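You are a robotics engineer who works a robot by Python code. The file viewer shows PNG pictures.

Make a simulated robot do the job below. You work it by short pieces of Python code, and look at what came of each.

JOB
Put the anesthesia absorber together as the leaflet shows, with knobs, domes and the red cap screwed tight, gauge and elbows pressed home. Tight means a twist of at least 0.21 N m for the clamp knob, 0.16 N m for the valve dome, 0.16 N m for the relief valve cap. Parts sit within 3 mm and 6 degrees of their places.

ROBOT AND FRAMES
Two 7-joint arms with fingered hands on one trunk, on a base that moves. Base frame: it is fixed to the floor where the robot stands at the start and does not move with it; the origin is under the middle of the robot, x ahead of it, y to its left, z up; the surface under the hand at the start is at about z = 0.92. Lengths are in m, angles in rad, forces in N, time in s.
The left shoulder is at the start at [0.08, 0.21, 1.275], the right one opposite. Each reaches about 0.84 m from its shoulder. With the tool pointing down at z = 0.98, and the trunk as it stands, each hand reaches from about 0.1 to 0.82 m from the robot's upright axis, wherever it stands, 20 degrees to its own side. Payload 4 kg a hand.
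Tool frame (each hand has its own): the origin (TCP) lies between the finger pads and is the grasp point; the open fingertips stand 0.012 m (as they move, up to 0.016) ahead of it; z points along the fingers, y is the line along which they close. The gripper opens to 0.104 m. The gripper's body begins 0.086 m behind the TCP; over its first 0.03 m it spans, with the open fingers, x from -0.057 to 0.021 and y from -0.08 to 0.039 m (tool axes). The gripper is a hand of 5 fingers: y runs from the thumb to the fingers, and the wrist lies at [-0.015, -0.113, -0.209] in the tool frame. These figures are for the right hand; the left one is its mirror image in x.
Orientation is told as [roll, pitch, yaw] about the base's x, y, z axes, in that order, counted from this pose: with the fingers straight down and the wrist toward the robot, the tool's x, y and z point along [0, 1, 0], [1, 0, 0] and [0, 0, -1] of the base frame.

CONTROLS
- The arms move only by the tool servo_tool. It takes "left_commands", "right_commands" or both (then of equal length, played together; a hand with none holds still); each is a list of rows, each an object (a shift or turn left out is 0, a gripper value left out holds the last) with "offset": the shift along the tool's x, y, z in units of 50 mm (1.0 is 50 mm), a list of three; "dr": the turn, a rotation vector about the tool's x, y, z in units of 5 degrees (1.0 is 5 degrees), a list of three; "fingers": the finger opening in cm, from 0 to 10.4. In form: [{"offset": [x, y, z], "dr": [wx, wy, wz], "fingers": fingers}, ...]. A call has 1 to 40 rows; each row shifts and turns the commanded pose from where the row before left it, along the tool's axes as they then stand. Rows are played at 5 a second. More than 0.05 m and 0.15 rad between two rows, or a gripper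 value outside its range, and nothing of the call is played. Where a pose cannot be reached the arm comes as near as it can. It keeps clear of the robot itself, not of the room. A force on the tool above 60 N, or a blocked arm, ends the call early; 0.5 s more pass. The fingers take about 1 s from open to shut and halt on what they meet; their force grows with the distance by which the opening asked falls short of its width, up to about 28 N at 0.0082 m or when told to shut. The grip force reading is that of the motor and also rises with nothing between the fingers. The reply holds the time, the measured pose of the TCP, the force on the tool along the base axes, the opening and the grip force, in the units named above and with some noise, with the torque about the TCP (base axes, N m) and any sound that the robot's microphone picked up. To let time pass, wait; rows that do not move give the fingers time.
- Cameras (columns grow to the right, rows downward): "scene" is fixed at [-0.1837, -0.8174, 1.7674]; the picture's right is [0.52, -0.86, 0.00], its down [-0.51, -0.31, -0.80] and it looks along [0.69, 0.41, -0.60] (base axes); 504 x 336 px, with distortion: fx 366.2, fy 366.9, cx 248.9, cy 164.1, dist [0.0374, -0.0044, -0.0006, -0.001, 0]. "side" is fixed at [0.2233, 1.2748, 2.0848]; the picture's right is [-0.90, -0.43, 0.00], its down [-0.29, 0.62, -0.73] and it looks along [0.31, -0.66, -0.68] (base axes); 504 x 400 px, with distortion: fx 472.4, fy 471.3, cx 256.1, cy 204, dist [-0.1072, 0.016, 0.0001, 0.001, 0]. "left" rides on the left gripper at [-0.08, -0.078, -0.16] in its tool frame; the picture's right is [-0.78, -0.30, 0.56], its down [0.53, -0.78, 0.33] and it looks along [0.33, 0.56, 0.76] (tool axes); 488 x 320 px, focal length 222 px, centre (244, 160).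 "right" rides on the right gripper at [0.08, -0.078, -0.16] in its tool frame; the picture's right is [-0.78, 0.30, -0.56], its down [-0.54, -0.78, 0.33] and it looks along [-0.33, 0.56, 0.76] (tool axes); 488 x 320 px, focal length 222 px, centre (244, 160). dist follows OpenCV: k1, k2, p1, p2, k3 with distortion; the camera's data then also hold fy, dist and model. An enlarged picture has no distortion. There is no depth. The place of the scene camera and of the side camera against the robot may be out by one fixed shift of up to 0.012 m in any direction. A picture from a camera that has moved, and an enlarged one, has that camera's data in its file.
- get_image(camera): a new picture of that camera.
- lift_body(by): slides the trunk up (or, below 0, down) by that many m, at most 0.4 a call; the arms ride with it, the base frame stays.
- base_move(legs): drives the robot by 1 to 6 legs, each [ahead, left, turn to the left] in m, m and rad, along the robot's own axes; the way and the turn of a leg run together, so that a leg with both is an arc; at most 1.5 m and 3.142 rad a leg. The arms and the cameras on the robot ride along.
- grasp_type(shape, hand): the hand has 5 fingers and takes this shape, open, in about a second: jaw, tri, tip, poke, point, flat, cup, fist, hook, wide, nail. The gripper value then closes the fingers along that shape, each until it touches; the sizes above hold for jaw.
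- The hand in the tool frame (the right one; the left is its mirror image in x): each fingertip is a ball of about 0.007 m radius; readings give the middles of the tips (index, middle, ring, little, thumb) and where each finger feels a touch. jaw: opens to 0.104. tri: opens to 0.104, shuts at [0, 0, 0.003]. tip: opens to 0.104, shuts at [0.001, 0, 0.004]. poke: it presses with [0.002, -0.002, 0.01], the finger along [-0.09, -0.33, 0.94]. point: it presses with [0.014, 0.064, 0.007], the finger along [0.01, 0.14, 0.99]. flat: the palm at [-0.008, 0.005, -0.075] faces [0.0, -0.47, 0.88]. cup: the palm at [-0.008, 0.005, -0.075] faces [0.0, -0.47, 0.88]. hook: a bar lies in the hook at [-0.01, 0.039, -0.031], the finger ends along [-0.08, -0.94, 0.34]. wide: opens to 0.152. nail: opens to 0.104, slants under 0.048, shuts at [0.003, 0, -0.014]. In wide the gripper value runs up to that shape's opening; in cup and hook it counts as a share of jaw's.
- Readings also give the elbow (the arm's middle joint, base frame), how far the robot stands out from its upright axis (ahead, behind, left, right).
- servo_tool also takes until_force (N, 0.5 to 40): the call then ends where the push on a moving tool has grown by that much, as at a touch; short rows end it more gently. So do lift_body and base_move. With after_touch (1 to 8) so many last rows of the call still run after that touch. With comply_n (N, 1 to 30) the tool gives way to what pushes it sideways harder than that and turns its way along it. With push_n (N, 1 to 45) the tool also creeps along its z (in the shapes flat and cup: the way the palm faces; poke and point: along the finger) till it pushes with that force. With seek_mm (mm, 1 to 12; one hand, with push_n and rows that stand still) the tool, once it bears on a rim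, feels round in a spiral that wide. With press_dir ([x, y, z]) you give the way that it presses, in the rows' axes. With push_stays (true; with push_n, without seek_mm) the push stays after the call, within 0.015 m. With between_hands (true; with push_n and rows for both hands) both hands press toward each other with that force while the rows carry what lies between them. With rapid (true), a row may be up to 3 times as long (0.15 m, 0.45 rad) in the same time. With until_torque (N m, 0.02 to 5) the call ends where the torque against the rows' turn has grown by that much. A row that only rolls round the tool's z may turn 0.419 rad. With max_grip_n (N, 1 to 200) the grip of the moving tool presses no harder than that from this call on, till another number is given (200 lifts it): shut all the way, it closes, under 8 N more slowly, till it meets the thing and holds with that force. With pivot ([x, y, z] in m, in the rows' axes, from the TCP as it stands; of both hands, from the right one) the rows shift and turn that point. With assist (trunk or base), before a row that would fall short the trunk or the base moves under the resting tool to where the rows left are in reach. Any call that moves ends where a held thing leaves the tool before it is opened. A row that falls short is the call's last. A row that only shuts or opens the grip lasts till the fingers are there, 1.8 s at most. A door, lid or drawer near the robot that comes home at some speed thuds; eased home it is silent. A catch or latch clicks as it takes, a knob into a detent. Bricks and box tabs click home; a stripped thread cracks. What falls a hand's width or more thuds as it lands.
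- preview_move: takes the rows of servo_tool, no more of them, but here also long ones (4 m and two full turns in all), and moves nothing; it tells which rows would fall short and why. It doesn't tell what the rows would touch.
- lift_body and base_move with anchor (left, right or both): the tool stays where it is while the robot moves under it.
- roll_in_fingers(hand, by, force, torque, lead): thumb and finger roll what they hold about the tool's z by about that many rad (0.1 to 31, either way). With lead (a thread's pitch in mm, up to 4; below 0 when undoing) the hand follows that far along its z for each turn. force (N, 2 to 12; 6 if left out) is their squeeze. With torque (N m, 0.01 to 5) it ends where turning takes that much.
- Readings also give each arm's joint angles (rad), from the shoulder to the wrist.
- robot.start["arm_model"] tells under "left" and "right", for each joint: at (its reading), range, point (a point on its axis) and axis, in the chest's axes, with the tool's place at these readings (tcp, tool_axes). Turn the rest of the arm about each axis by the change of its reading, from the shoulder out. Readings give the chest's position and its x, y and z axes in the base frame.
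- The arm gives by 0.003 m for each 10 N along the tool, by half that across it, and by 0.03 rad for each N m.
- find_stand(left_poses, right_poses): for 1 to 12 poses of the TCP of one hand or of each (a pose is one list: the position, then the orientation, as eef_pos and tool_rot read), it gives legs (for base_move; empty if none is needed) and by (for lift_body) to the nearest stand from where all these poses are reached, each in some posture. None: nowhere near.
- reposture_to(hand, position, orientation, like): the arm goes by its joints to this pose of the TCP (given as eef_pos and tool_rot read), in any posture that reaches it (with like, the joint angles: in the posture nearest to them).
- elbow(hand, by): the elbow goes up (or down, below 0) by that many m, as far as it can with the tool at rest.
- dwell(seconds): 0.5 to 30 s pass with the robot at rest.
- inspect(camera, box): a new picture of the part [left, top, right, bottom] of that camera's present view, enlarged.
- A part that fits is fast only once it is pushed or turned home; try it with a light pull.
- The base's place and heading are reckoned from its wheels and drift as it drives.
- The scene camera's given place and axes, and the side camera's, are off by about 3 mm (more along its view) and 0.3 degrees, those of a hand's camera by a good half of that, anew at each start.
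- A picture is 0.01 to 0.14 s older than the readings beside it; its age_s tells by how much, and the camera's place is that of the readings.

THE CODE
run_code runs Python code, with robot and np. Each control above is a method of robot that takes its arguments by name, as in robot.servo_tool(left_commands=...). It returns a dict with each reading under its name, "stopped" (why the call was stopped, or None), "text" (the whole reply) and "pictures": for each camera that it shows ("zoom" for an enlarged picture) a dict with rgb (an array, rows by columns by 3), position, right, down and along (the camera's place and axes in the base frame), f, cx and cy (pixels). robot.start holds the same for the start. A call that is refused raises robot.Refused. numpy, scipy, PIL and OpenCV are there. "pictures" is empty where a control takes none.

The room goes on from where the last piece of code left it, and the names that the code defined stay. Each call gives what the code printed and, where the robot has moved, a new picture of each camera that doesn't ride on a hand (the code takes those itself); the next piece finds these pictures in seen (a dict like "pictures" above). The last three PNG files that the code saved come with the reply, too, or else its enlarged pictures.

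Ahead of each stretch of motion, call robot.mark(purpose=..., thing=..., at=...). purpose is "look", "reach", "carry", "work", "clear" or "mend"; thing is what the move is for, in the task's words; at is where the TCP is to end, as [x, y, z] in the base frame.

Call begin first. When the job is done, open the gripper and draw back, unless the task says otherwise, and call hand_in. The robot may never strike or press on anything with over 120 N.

Request:
begin()

```text
The code runs in /workdir/runs/start0.
clock: 0.0
left_eef_pos: [0.5691, 0.2317, 1.2066]
left_tool_rot: [0.001, 0.003, 0.002]
left_wrist_force: [0.2, 0.3, 0.2]
left_wrist_torque: [-0.02, 0.0, 0.0]
left_gripper_width: 0.1037
left_gripper_force: 0.1
left_shape: jaw
left_fingertips: [[-0.0061, 0.0578, 0.0036], [0.0115, 0.0587, 0.0043], [0.0279, 0.0599, -0.0003], [0.0431, 0.0573, -0.0194], [-0.0003, -0.0588, 0.0013]]
left_joint angles: [0.433, 1.23, -0.456, 1.557, 0.545, -1.969, 0.295]
left_elbow: [0.3265, 0.3341, 1.158]
right_eef_pos: [0.5406, -0.2649, 1.2105]
right_tool_rot: [0.001, 0.002, 0.0]
right_wrist_force: [0.4, 0.2, -0.8]
right_wrist_torque: [0.01, 0.0, 0.02]
right_gripper_width: 0.1034
right_gripper_force: 0.1
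right_shape: jaw
right_fingertips: [[0.0066, 0.0585, 0.0025], [-0.0106, 0.0584, 0.0035], [-0.0279, 0.0594, -0.0006], [-0.043, 0.0573, -0.0187], [-0.0002, -0.0593, 0.002]]
right_joint angles: [0.56, 1.222, -0.457, 1.649, 0.644, -2.018, 0.281]
right_elbow: [0.3083, -0.3638, 1.157]
trunk travel left (down, up): [-0.65, 0.19]
robot x, y, heading: [-0.0021, 0.0015, 0.002]
stands out: [0.645, 0.27, 0.402, 0.433]
chest position: [0.0046, -0.001, 1.2742]
chest axes: [[1.0, 0.0, -0.0031], [0.0, 1.0, 0.0001], [0.0031, -0.0001, 1.0]]
at 0 s; pictures: scene, side
```

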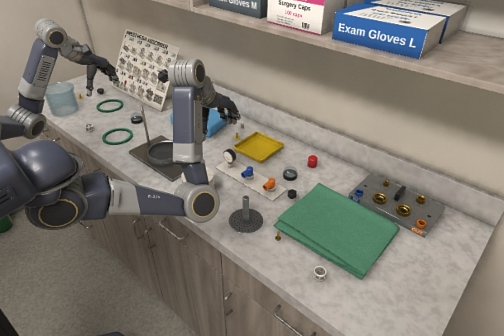

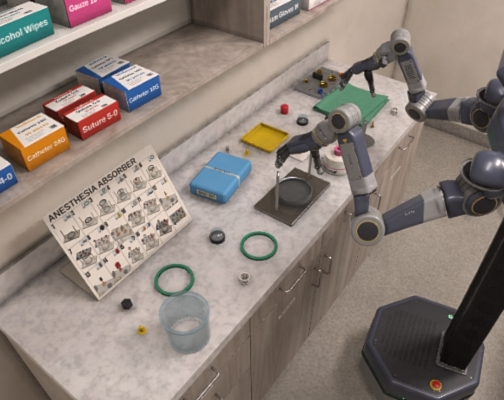

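```python
from PIL import Image
import cv2, json
print(robot.start.keys())
print(robot.start["arm_model"])
def save(p,name,scale=1):
    im=Image.fromarray(np.asarray(p['rgb']).astype(np.uint8))
    if scale!=1: im=im.resize((int(im.width*scale),int(im.height*scale)),Image.LANCZOS)
    im.save(name)
r=robot.inspect(camera="side",box=[35,140,200,305])
print(r['text'])
p=r['pictures']['zoom']; print({k:(v if k!='rgb' else v.shape) for k,v in p.items()})
save(p,'a.png')
r=robot.inspect(camera="scene",box=[105,20,190,115])
save(r['pictures']['zoom'],'b.png')
```

```text
dict_keys(['stopped', 'text', 'clock', 'left_eef_pos', 'left_tool_rot', 'left_wrist_force', 'left_wrist_torque', 'left_gripper_width', 'left_gripper_force', 'left_shape', 'left_fingertips', 'left_joint angles', 'left_elbow', 'right_eef_pos', 'right_tool_rot', 'right_wrist_force', 'right_wrist_torque', 'right_gripper_width', 'right_gripper_force', 'right_shape', 'right_fingertips', 'right_joint angles', 'right_elbow', 'trunk travel left (down, up)', 'robot x, y, heading', 'stands out', 'chest position', 'chest axes', 'pictures', 'arm_model'])
{'left': {'at': [0.43284, 1.22976, -0.45483, 1.55683, 0.54402, -1.9696, 0.29426], 'range': [[-1.8675, 1.8675], [-1.15192, 2.16421], [-2.56563, 2.56563], [0.03491, 2.56563], [-2.86234, 2.86234], [-2.00713, 2.00713], [-3.00197, 3.00197]], 'point': [[0.0758, 0.2102, 0.0703], [0.076, 0.2102, 0.0003], [0.1531, 0.2457, -0.0296], [0.3239, 0.3342, -0.1162], [0.3517, 0.3005, -0.0284], [0.4468, 0.246, 0.1437], [0.4892, 0.246, 0.088]], 'axis': [[-0.0031, 0.0001, 1.0], [0.4194, -0.9078, 0.0014], [-0.8566, -0.3952, 0.3318], [0.2446, -0.8772, -0.4132], [-0.4664, 0.2672, -0.8433], [-0.2306, -0.9571, -0.1757], [-0.606, 0.0, 0.7955]], 'slides': [False, False, False, False, False, False,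 False], 'tcp': [0.5613, 0.231, -0.065], 'tool_axes': [[-0.0001, 1.0, -0.0001], [1.0, 0.0001, 0.0052], [0.0052, -0.0001, -1.0]]}, 'right': {'at': [0.55938, 1.22225, -0.45763, 1.64881, 0.64472, -2.0169, 0.2817], 'range': [[-1.8675, 1.8675], [-1.15192, 2.16421], [-2.56563, 2.56563], [0.03491, 2.56563], [-2.86234, 2.86234], [-2.00713, 2.00713], [-3.00197, 3.00197]], 'point': [[0.0758, -0.2098, 0.0704], [0.076, -0.2098, 0.0004], [0.1478, -0.2547, -0.0301], [0.3055, -0.3637, -0.1182], [0.3299, -0.3301, -0.0294], [0.4172, -0.2791, 0.1478], [0.4596, -0.279, 0.0921]], 'axis': [[0.0031, -0.0001, -1.0], [-0.5307, -0.8476, -0.0016], [0.7977, -0.4988, -0.339], [-0.3495, -0.8404, 0.4142], [0.4279, 0.2501, 0.8685], [0.2215, -0.9607, 0.1675], [0.6059, 0.001, -0.7955]], 'slides': [False, False, False, False, False, False, False], 'tcp': [0.5317, -0.2638, -0.0609], 'tool_axes': [[-0.0005, 1.0, 0.0009], [1.0, 0.0005, 0.0051], [0.0051, 0.0009, -1.0]]}}
2.32 times; it has an f, cx and cy of its own
{'position': array([0.2233, 1.2748, 2.0848]), 'right': array([-0.9037, -0.4281,  0.    ]), 'down': array([-0.2924,  0.6172, -0.7305]), 'along': array([ 0.3127, -0.6601, -0.6829]), 'f': 1097.5, 'cx': 582.2, 'cy': 153.1, 'age_s': 0.03, 'rgb': (396, 504, 3)}
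at 0 s; pictures: a.png, b.png
```

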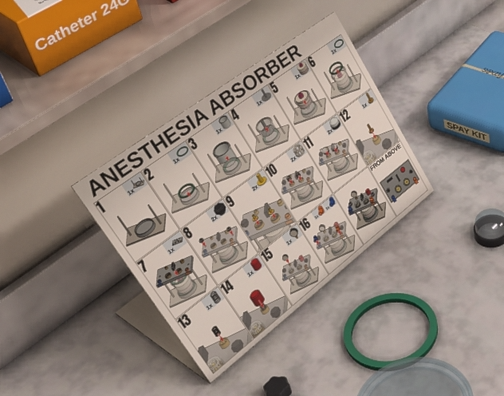

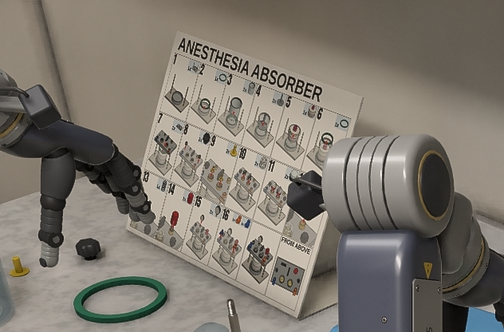

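```python
def zoom(cam,box):
    return robot.inspect(camera=cam,box=[float(b) for b in box])['pictures']['zoom']
def ray(p,u,v):
    d=np.array(p['along'])+np.array(p['right'])*(u-p['cx'])/p['f']+np.array(p['down'])*(v-p['cy'])/p.get('fy',p['f'])
    return np.array(p['position']),d/np.linalg.norm(d)
def onz(p,u,v,z):
    o,d=ray(p,u,v); return o+d*(z-o[2])/d[2]
def proj(p,X):
    X=np.asarray(X,float)-np.array(p['position'])
    z=X@np.array(p['along'])
    return np.stack([p['cx']+p['f']*(X@np.array(p['right']))/z,p['cy']+p.get('fy',p['f'])*(X@np.array(p['down']))/z],-1)
def tri(*obs):
    A=np.zeros((3,3));b=np.zeros(3);rs=[]
    for p,u,v in obs:
        o,d=ray(p,u,v);M=np.eye(3)-np.outer(d,d);A+=M;b+=M@o;rs.append((o,M))
    X=np.linalg.solve(A,b)
    return X,[float(np.linalg.norm(M@(X-o))) for o,M in rs]
pa=zoom("side",[35,140,200,305]); pb=zoom("scene",[105,20,190,115])
TL,e=tri((pa,71,184),(pb,178,31));print(TL,e)
TR,e=tri((pa,335,12),(pb,362,95));print(TR,e)
BR,e=tri((pa,441,193),(pb,300,319));print(BR,e)
BL,e=tri((pa,210,381),(pb,126,228));print(BL,e)
print(np.linalg.norm(TL-TR),np.linalg.norm(TL-BL))
```

```text
[1.14333638 0.7125838  1.19313313] [0.0004112136043534334, 0.000411213604353728]
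[1.06289072 0.30087718 1.19475379] [0.002021678878980263, 0.00202167887898098]
[0.91047417 0.32267285 0.93113299] [0.006236885461573181, 0.00623688546157352]
[0.99490929 0.74080697 0.93399166] [0.001340229474725848, 0.0013402294747259474]
0.4194954920329236 0.2999690804906943
at 0 s; pictures: 004_zoom.png, 005_zoom.png
```

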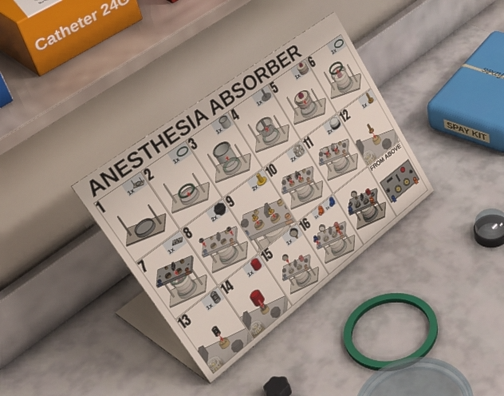

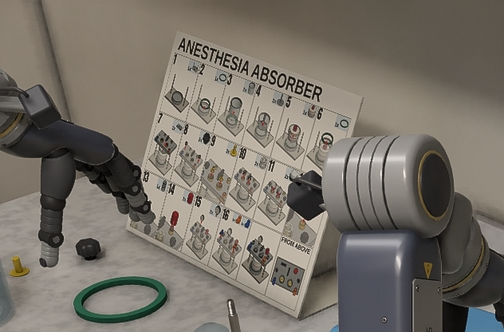

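```python
S=robot.start['pictures']
for c in S: print(c,{k:(v if k!='rgb' else v.shape) for k,v in S[c].items()})
def projd(p,X):
    X=np.asarray(X,float)-np.array(p['position'])
    z=X@np.array(p['along']); x=(X@np.array(p['right']))/z; y=(X@np.array(p['down']))/z
    if 'dist' in p and p['dist'] is not None:
        k1,k2,p1,p2,k3=p['dist']; r2=x*x+y*y; k=1+k1*r2+k2*r2*r2+k3*r2**3
        x,y=x*k+2*p1*x*y+p2*(r2+2*x*x), y*k+p1*(r2+2*y*y)+2*p2*x*y
    return np.stack([p['cx']+p['f']*x,p['cy']+p.get('fy',p['f'])*y],-1)
def zoomat(cam,X,k=6,base=None):
    p=base if base is not None else (S[cam] if cam in S else robot.get_image(camera=cam)['pictures'][cam])
    H,W=p['rgb'].shape[:2]
    u,v=projd(p,X); w=W/k/2;h=H/k/2
    u=min(max(u,w),W-w); v=min(max(v,h),H-h)
    return zoom(cam,[u-w,v-h,u+w,v+h])
def rect(p,O,U,V,w,h):
    a,b=np.meshgrid((np.arange(w)+.5)/w,(np.arange(h)+.5)/h)
    X=O+a[...,None]*U+b[...,None]*V
    uv=projd(p,X).astype(np.float32)
    return cv2.remap(np.asarray(p['rgb']).astype(np.uint8),uv[...,0],uv[...,1],cv2.INTER_CUBIC)
U=(TR-TL); V=BL-TL
def panel(cam,i,j,n=3,w=400,h=520):
    O=TL+U*(0.01+j*0.163)+V*(0.125+i*0.285); u=U*0.17;v=V*0.30
    ims=[]
    for _ in range(n):
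        p=zoomat(cam,O+u/2+v/2,6)
        ims.append(rect(p,O,u,v,w,h).astype(float))
    return np.mean(ims,0).astype(np.uint8)
for i in range(3):
    row=[panel('side',i,j) for j in range(6)]
    Image.fromarray(np.vstack([np.hstack(row[:3]),np.hstack(row[3:])])).save(f'row{i}.png')
```

```text
scene {'position': array([-0.1837, -0.8174,  1.7674]), 'right': array([ 0.5155, -0.8569,  0.    ]), 'down': array([-0.5119, -0.308 , -0.8019]), 'along': array([ 0.6871,  0.4134, -0.5974]), 'f': 366.2, 'cx': 248.9, 'cy': 164.1, 'fy': 366.9, 'dist': array([ 0.0374, -0.0044, -0.0006, -0.001 ,  0.    ]), 'model': 'radial', 'age_s': 0.045, 'rgb': (336, 504, 3)}
right {'position': array([ 0.4622, -0.1837,  1.3717]), 'right': array([ 0.299 , -0.7761,  0.5551]), 'down': array([-0.7767, -0.536 , -0.3311]), 'along': array([ 0.5545, -0.3321, -0.7631]), 'f': 221.6, 'cx': 244.0, 'cy': 160.0, 'age_s': 0.051, 'rgb': (320, 488, 3)}
left {'position': array([0.4923, 0.151 , 1.3674]), 'right': array([-0.2964, -0.7762, -0.5565]), 'down': array([-0.7778,  0.5342, -0.331 ]), 'along': array([ 0.5542,  0.3348, -0.7621]), 'f': 221.6, 'cx': 244.0, 'cy': 160.0, 'age_s': 0.015, 'rgb': (320, 488, 3)}
side {'position': array([0.2233, 1.2748, 2.0848]), 'right': array([-0.9037, -0.4281,  0.    ]), 'down': array([-0.2924,  0.6172, -0.7305]), 'along': array([ 0.3127, -0.6601, -0.6829]), 'f': 472.4, 'cx': 256.1, 'cy': 204.0, 'fy': 471.3, 'dist': array([-1.072e-01,  1.600e-02,  1.000e-04,  1.000e-03,  0.000e+00]), 'model': 'radial', 'age_s': 0.03, 'rgb': (400, 504, 3)}
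at 0 s; pictures: row0.png, row1.png, row2.png
```

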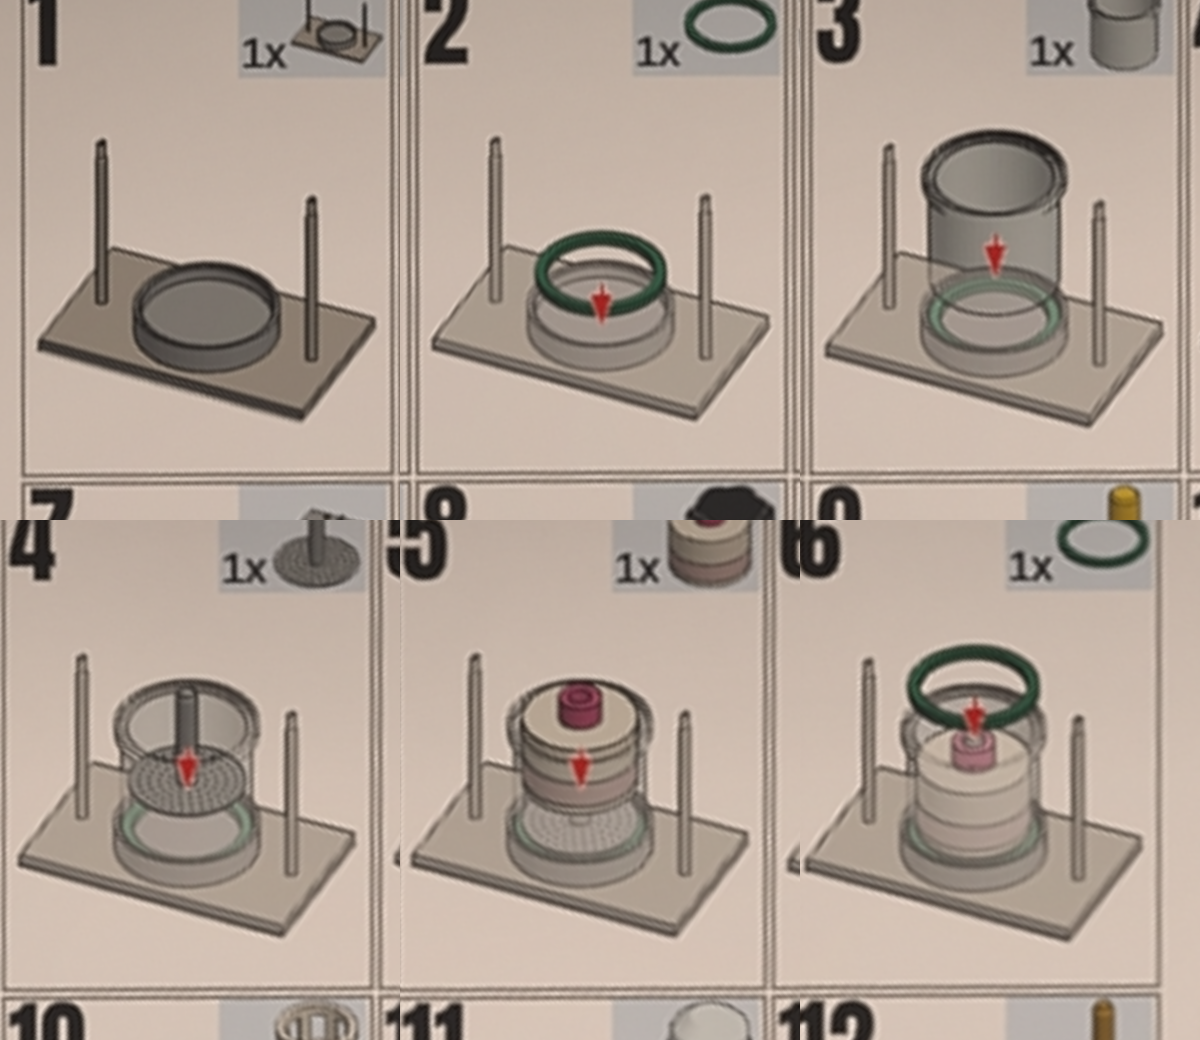

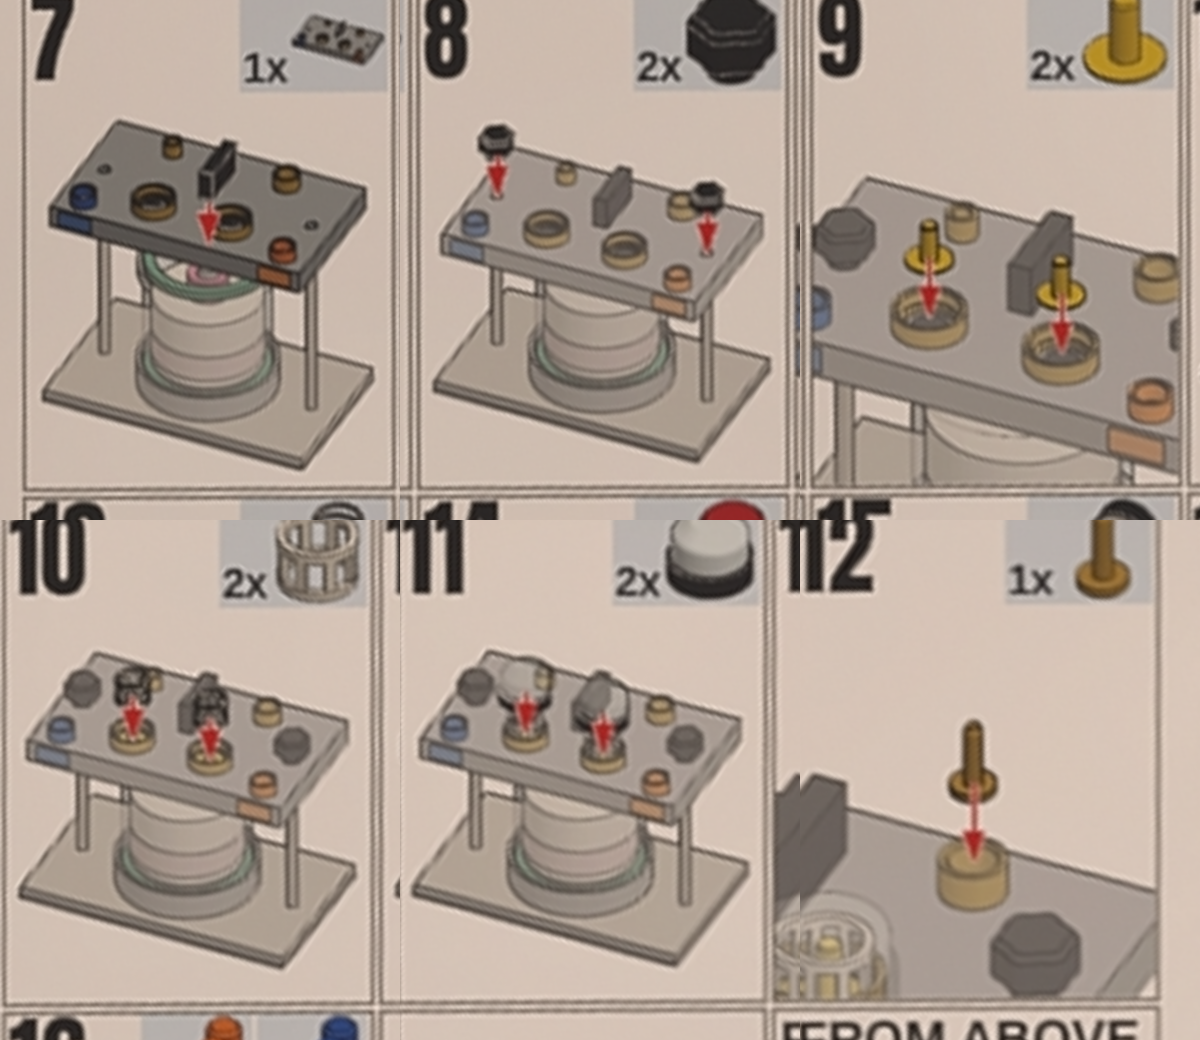

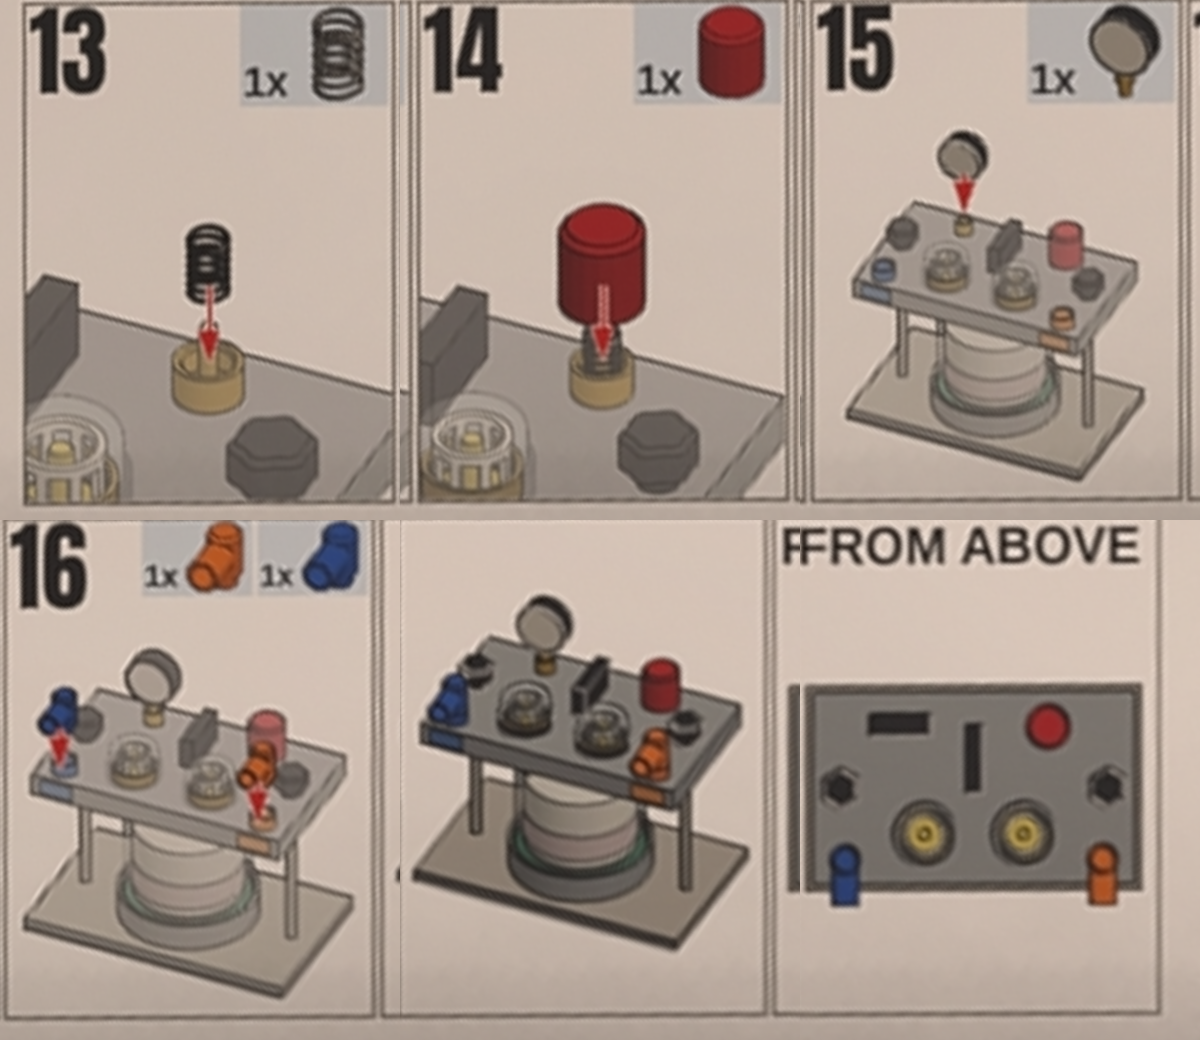

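```python
def img(cam): return robot.get_image(camera=cam)['pictures'][cam]
def mosaic(cam,box,k,n=1):
    # undistorted mosaic of box at k times
    base=S[cam] if cam in('scene','side') else img(cam)
    H,W=base['rgb'].shape[:2]
    l,t,r_,b=box
    f=base['f']*k
    out=dict(position=base['position'],right=base['right'],down=base['down'],along=base['along'],f=f,cx=(base['cx']-l)*k,cy=(base['cy']-t)*k)
    w=int((r_-l)*k);h=int((b-t)*k)
    acc=np.zeros((h,w,3));wt=np.zeros((h,w))
    tw=W/k;th=H/k
    nx=max(1,int(np.ceil((r_-l-tw)/(tw*0.85)))+1);ny=max(1,int(np.ceil((b-t-th)/(th*0.85)))+1)
    uu,vv=np.meshgrid(np.arange(w),np.arange(h))
    D=np.array(out['along'])+np.array(out['right'])*((uu-out['cx'])/f)[...,None]+np.array(out['down'])*((vv-out['cy'])/f)[...,None]
    for x in (np.linspace(l,r_-tw,nx) if nx>1 else [(l+r_-tw)/2]):
        for y in (np.linspace(t,b-th,ny) if ny>1 else [(t+b-th)/2]):
            x=min(max(x,0),W-tw);y=min(max(y,0),H-th)
            for _ in range(n):
                p=zoom(cam,[x,y,x+tw,y+th])
                uv=proj(p,np.array(p['position'])+D).astype(np.float32)
                hh,ww=p['rgb'].shape[:2]
                m=np.clip(np.minimum(np.minimum(uv[...,0],ww-1-uv[...,0]),np.minimum(uv[...,1],hh-1-uv[...,1]))/20,0,1)
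                acc+=cv2.remap(np.asarray(p['rgb']).astype(np.uint8),uv[...,0],uv[...,1],cv2.INTER_CUBIC)*m[...,None];wt+=m
    out['rgb']=(acc/np.maximum(wt,1e-6)[...,None]).clip(0,255).astype(np.uint8)
    return out
m1=mosaic('scene',[205,120,455,290],5); save(m1,'m1.png')
m2=mosaic('side',[100,190,330,365],5); save(m2,'m2.png')
m3=mosaic('side',[215,55,420,215],6); save(m3,'m3.png')
```

```text
at 0 s; pictures: m1.png, m2.png, m3.png
```

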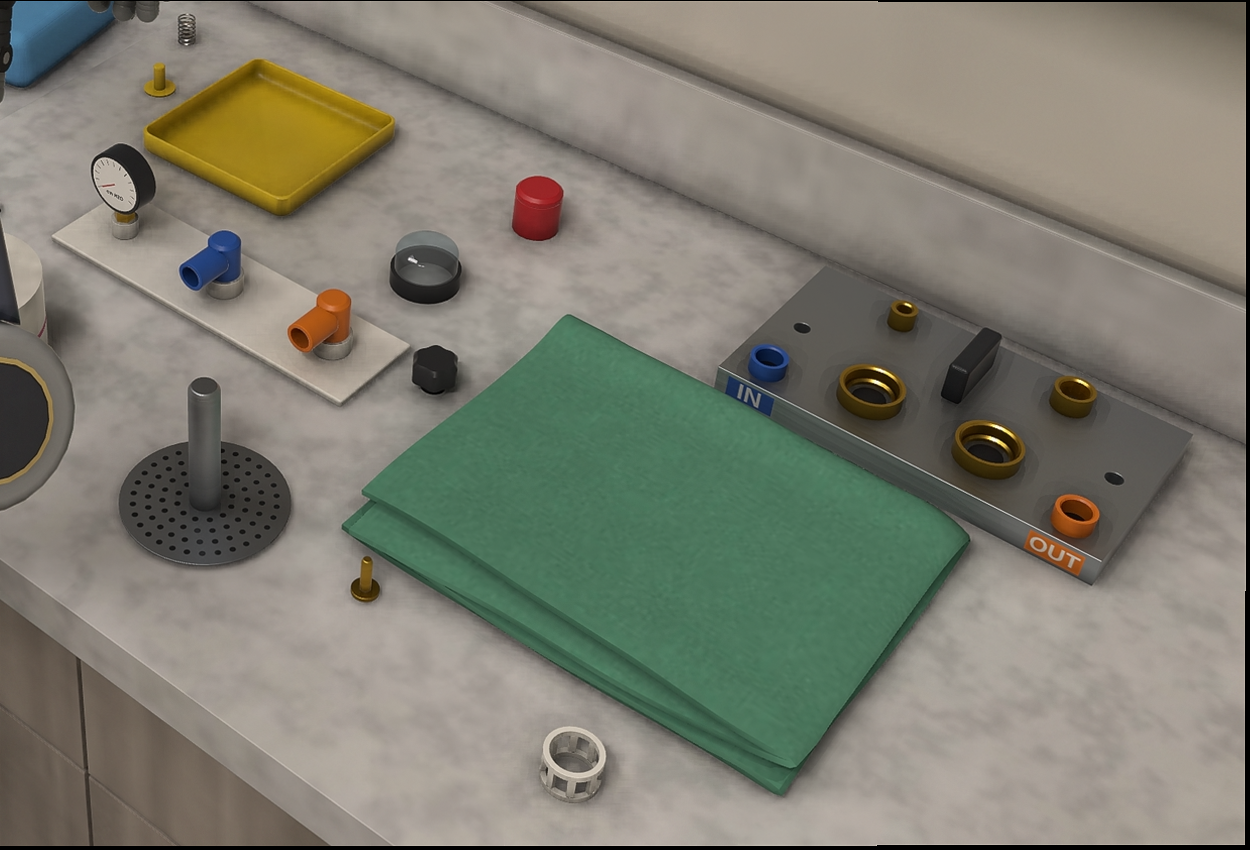

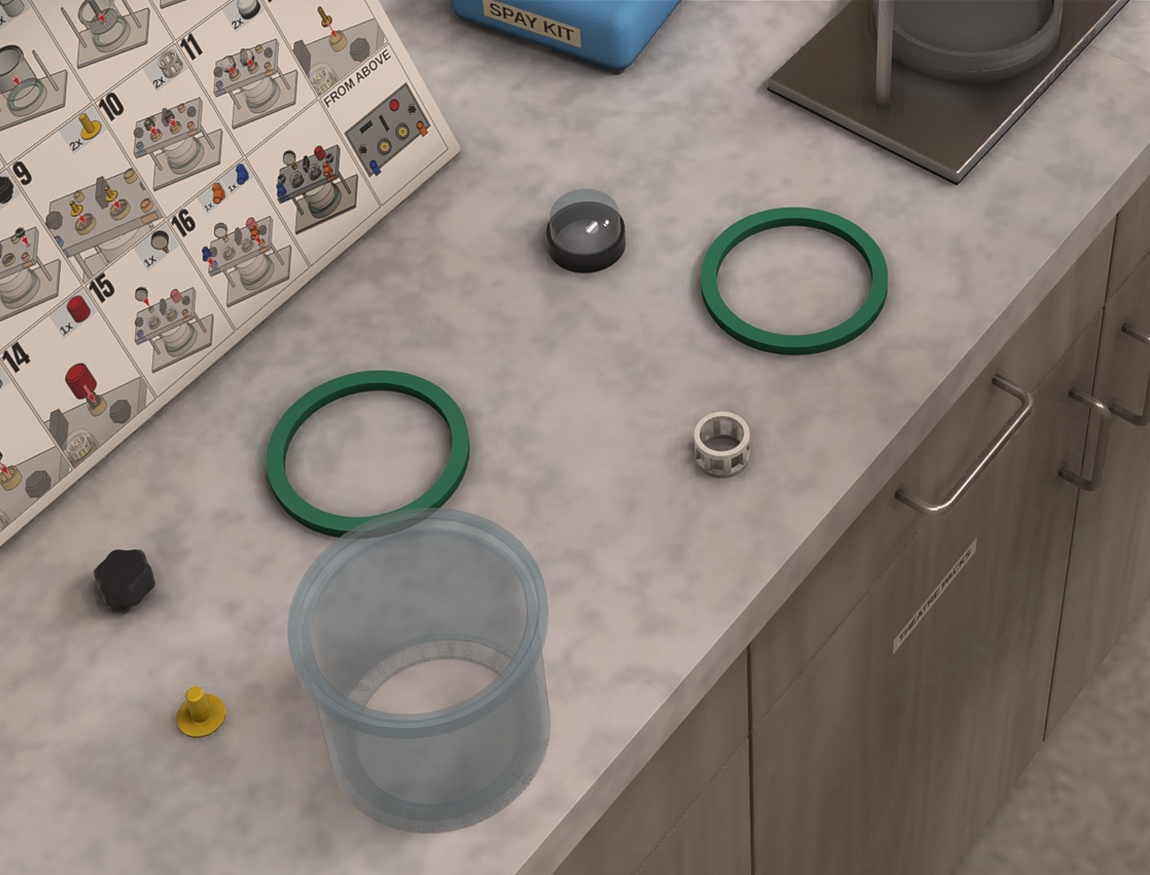

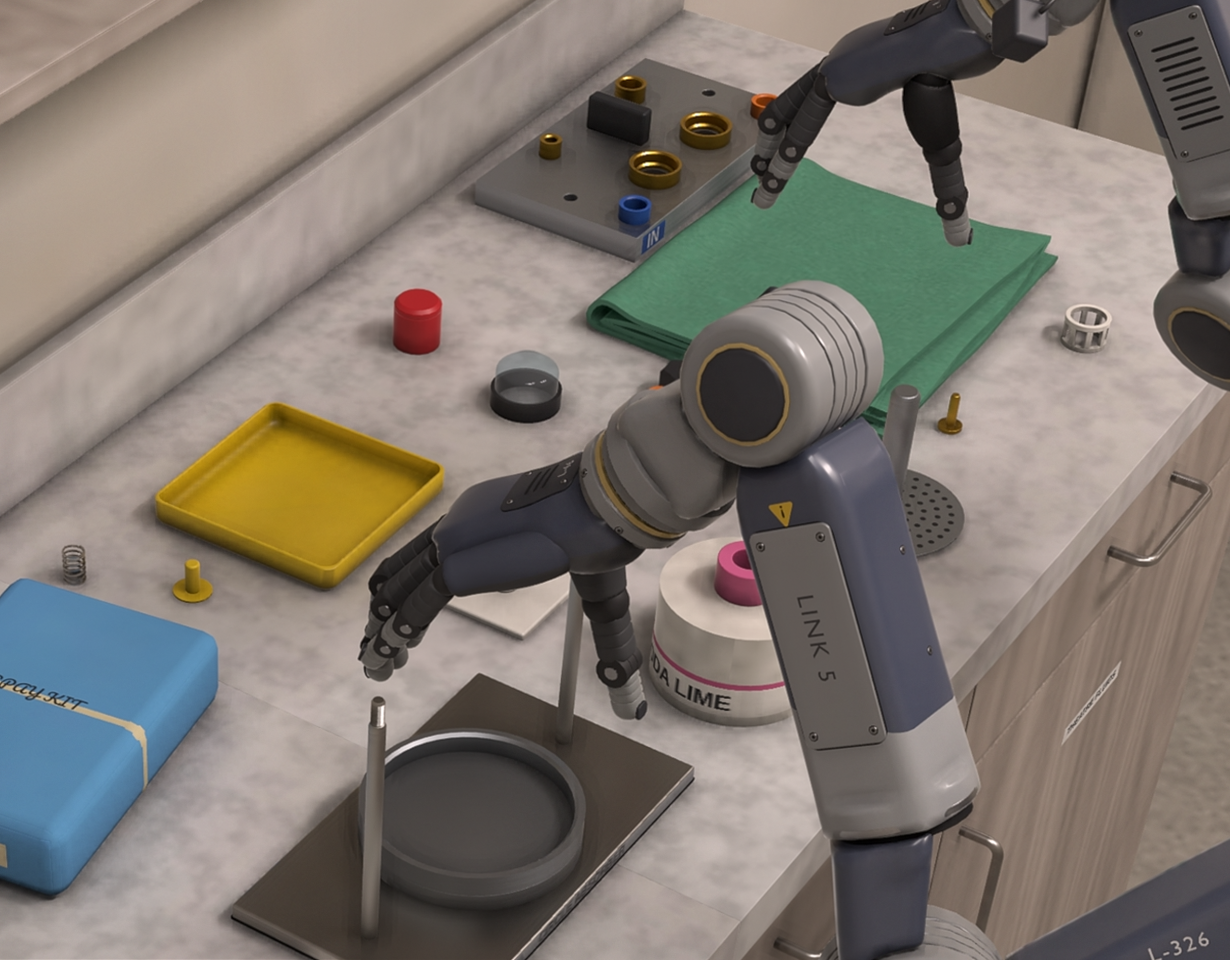

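```python
m4=mosaic('scene',[40,75,210,190],6); save(m4,'m4.png')
mL=mosaic('left',[0,0,488,320],3); save(mL,'mL.png')
mR=mosaic('right',[0,0,488,320],3); save(mR,'mR.png')
```

```text
at 0 s; pictures: m4.png, mL.png, mR.png
```

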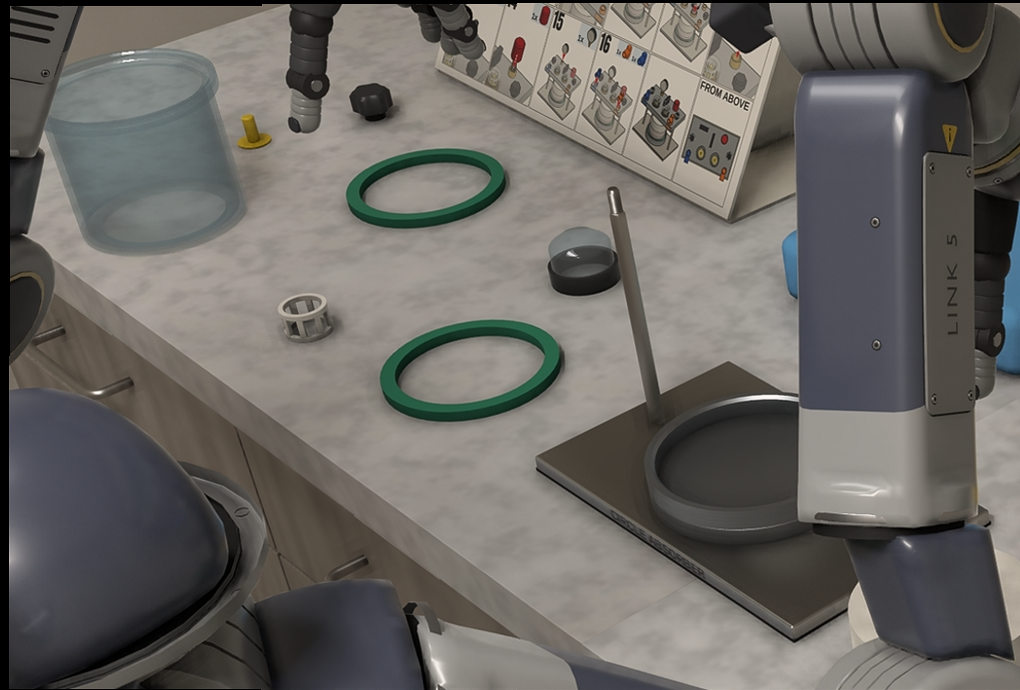

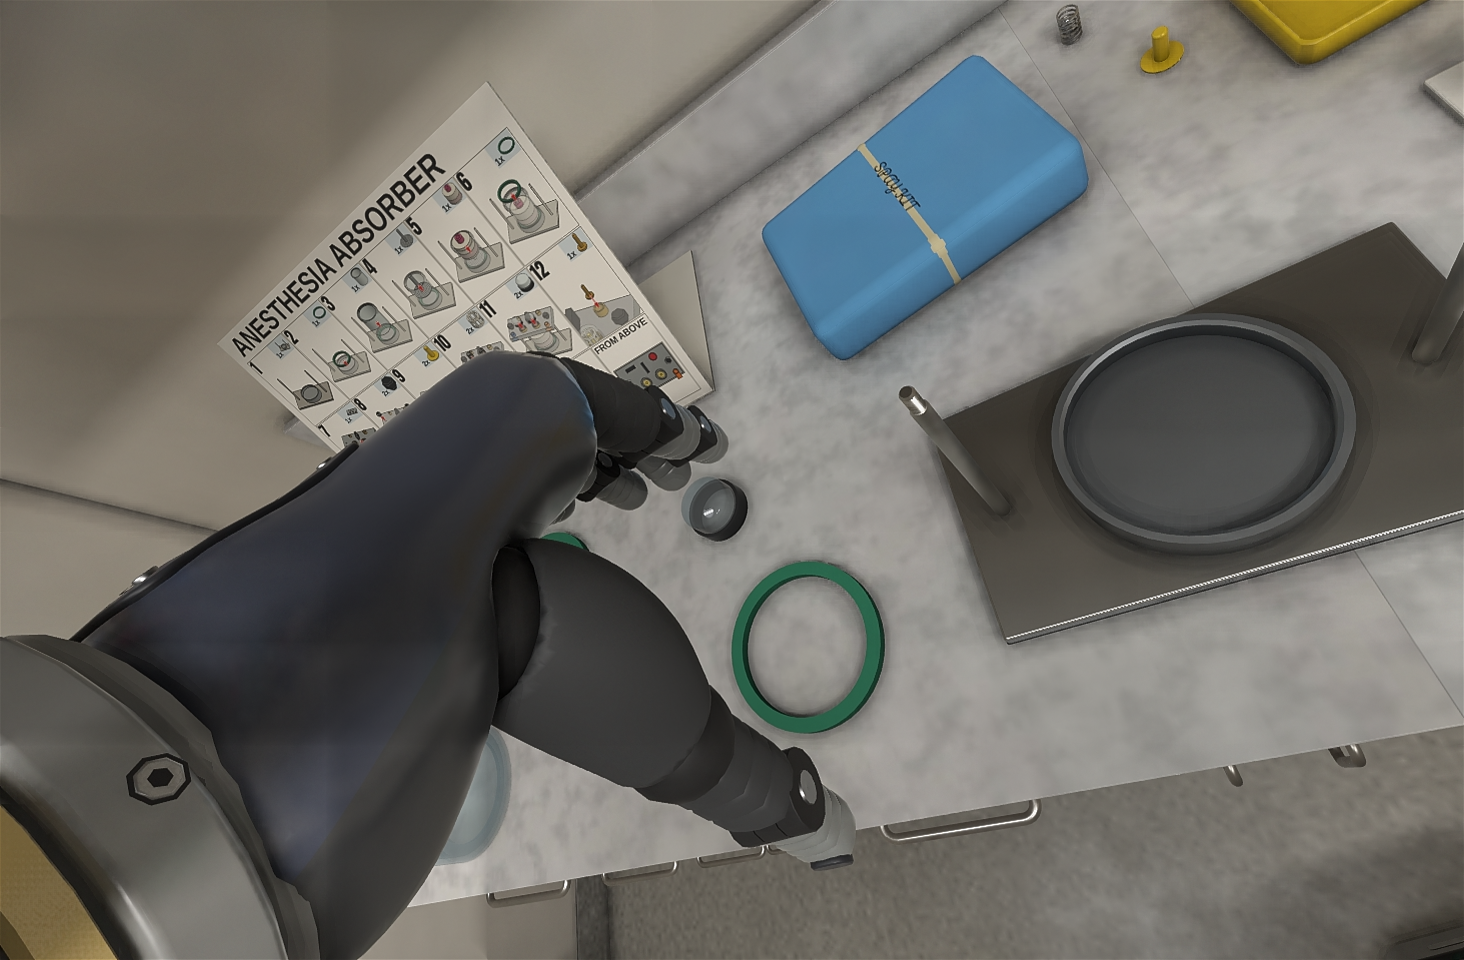

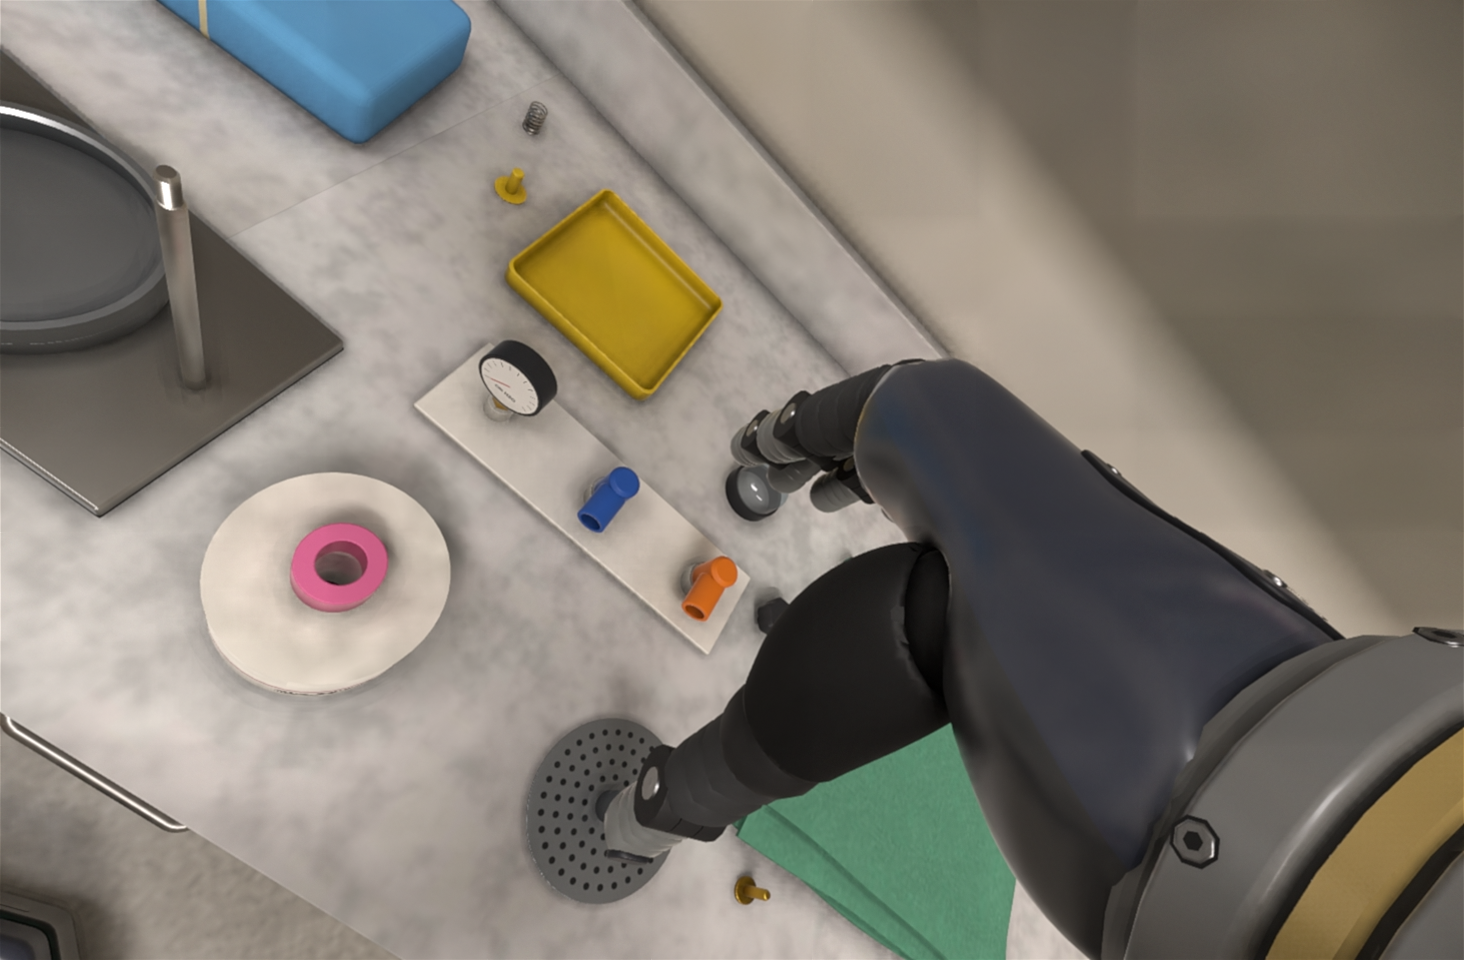

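```python
np.set_printoptions(precision=4,suppress=True,linewidth=160)
pts={
'A':[(m4,537,458),(m2,958,176),(mL,1006,637)],
'B':[(m4,727,362),(m2,768,84),(m3,233,912)],
'C':[(m3,481,674),(mL,1393,222),(mR,342,345)],
'D':[(m3,693,768),(mR,99,511),(m4,793,629)],
'rodL':[(m4,613,190),(m3,377,701),(mL,907,393)],
'disc2':[(m1,159,66),(m3,192,563),(mL,1161,31),(mR,517,172)],
'spring':[(m1,186,17),(m3,73,550),(mL,1069,10),(mR,537,106)],
'poppet':[(m1,367,559),(m3,955,396),(mR,766,896)],
'screen':[(m1,204,385),(m3,905,391)],
'red':[(m1,539,189),(m3,418,300)],
'cageR':[(m1,574,748),(m3,1088,317)],
'cageL':[(m4,302,303),(m2,722,431)],
'disc1':[(m4,248,117),(m2,194,694)],
'knobL':[(m4,371,92),(m2,124,568)],
'holeL':[(m1,802,327),(m3,570,197)],
'holeR':[(m1,1114,478),(m3,708,93)],
'gaugeS':[(m1,903,308),(m3,550,139)],
'inS':[(m1,769,356),(m3,635,203)],
'reliefS':[(m1,1074,388),(m3,630,82)],
'valveL':[(m1,872,385),(m3,655,162)],
'valveR':[(m1,989,442),(m3,706,123)],
'leafBR':[(m4,732,219),(m2,460,150),(mL,713,389)],
'blueTop':[(m1,225,241),(mR,625,481)],
'orTop':[(m1,334,300),(mR,725,570)],
'rackA':[(m1,53,236),(mR,415,404),(m3,522,635)],
'rackB':[(m1,340,400),(mR,708,652)],
'ringA':[(m4,470,364),(m2,794,277),(mL,807,646)],
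}
for k,o in pts.items():
    X,e=tri(*o); print(k,X,np.array(e)*1000)
```

```text
A [0.595  0.2076 0.9372] [3.1899 1.0958 2.7799]
B [0.7516 0.181  0.9365] [2.4609 0.7104 1.7648]
C [ 0.6961 -0.0842  0.9366] [4.9035 1.1977 4.6812]
D [ 0.5442 -0.0569  0.9384] [2.5125 4.5008 2.4661]
rodL [0.6679 0.168  1.113 ] [3.0534 1.8577 4.8635]
disc2 [ 0.9102 -0.0959  0.949 ] [5.2433 4.9214 2.735  7.51  ]
spring [ 0.9883 -0.0739  0.9501] [5.6668 4.7611 3.2214 7.9387]
poppet [ 0.5029 -0.5023  0.956 ] [3.7409 2.8993 6.2723]
screen [ 0.5186 -0.3839  1.0289] [0.1001 0.1001]
red [ 0.8975 -0.4473  0.9652] [0.5936 0.5936]
cageR [ 0.4444 -0.6611  0.9524] [0.7861 0.7861]
cageL [0.6388 0.482  0.9512] [1.1944 1.1944]
disc1 [0.8209 0.7678 0.9503] [1.7903 1.7903]
knobL [0.9061 0.7168 0.9506] [1.9615 1.9615]
holeL [ 0.8565 -0.6619  0.9521] [0.3274 0.3274]
holeR [ 0.8126 -0.8733  0.9522] [0.7494 0.7494]
gaugeS [ 0.8958 -0.7182  0.9659] [0.8332 0.8332]
inS [ 0.8004 -0.6542  0.9641] [0.4761 0.4761]
reliefS [ 0.8693 -0.8352  0.9669] [1.1589 1.1589]
valveL [ 0.8072 -0.7212  0.9644] [0.9847 0.9847]
valveR [ 0.7907 -0.7991  0.9649] [1.0188 1.0188]
leafBR [0.9166 0.3275 0.9305] [4.9392 0.6016 5.533 ]
blueTop [ 0.7035 -0.2837  0.9735] [5.1931 5.1931]
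orTop [ 0.6862 -0.3815  0.9725] [4.8932 4.8932]
rackA [ 0.6908 -0.1414  0.9326] [3.5398 6.1164 2.7951]
rackB [ 0.6407 -0.4119  0.9306] [4.8125 4.8125]
ringA [0.6553 0.3353 0.934 ] [4.7439 3.0623 6.786 ]
at 0 s; pictures: none, as the robot has not moved
```

```python
from scipy.spatial.transform import Rotation as Rot
from scipy.optimize import least_squares
for m,c in((m1,'scene'),(m4,'scene'),(m2,'side'),(m3,'side'),(mL,'left'),(mR,'right')): m['cam']=c
f1=mosaic('scene',[0,0,504,336],2.5); save(f1,'f1.png'); f1['cam']='scene'
f2=mosaic('side',[0,0,504,400],2.5); save(f2,'f2.png'); f2['cam']='side'
```

```text
at 0 s; pictures: f1.png, f2.png
```

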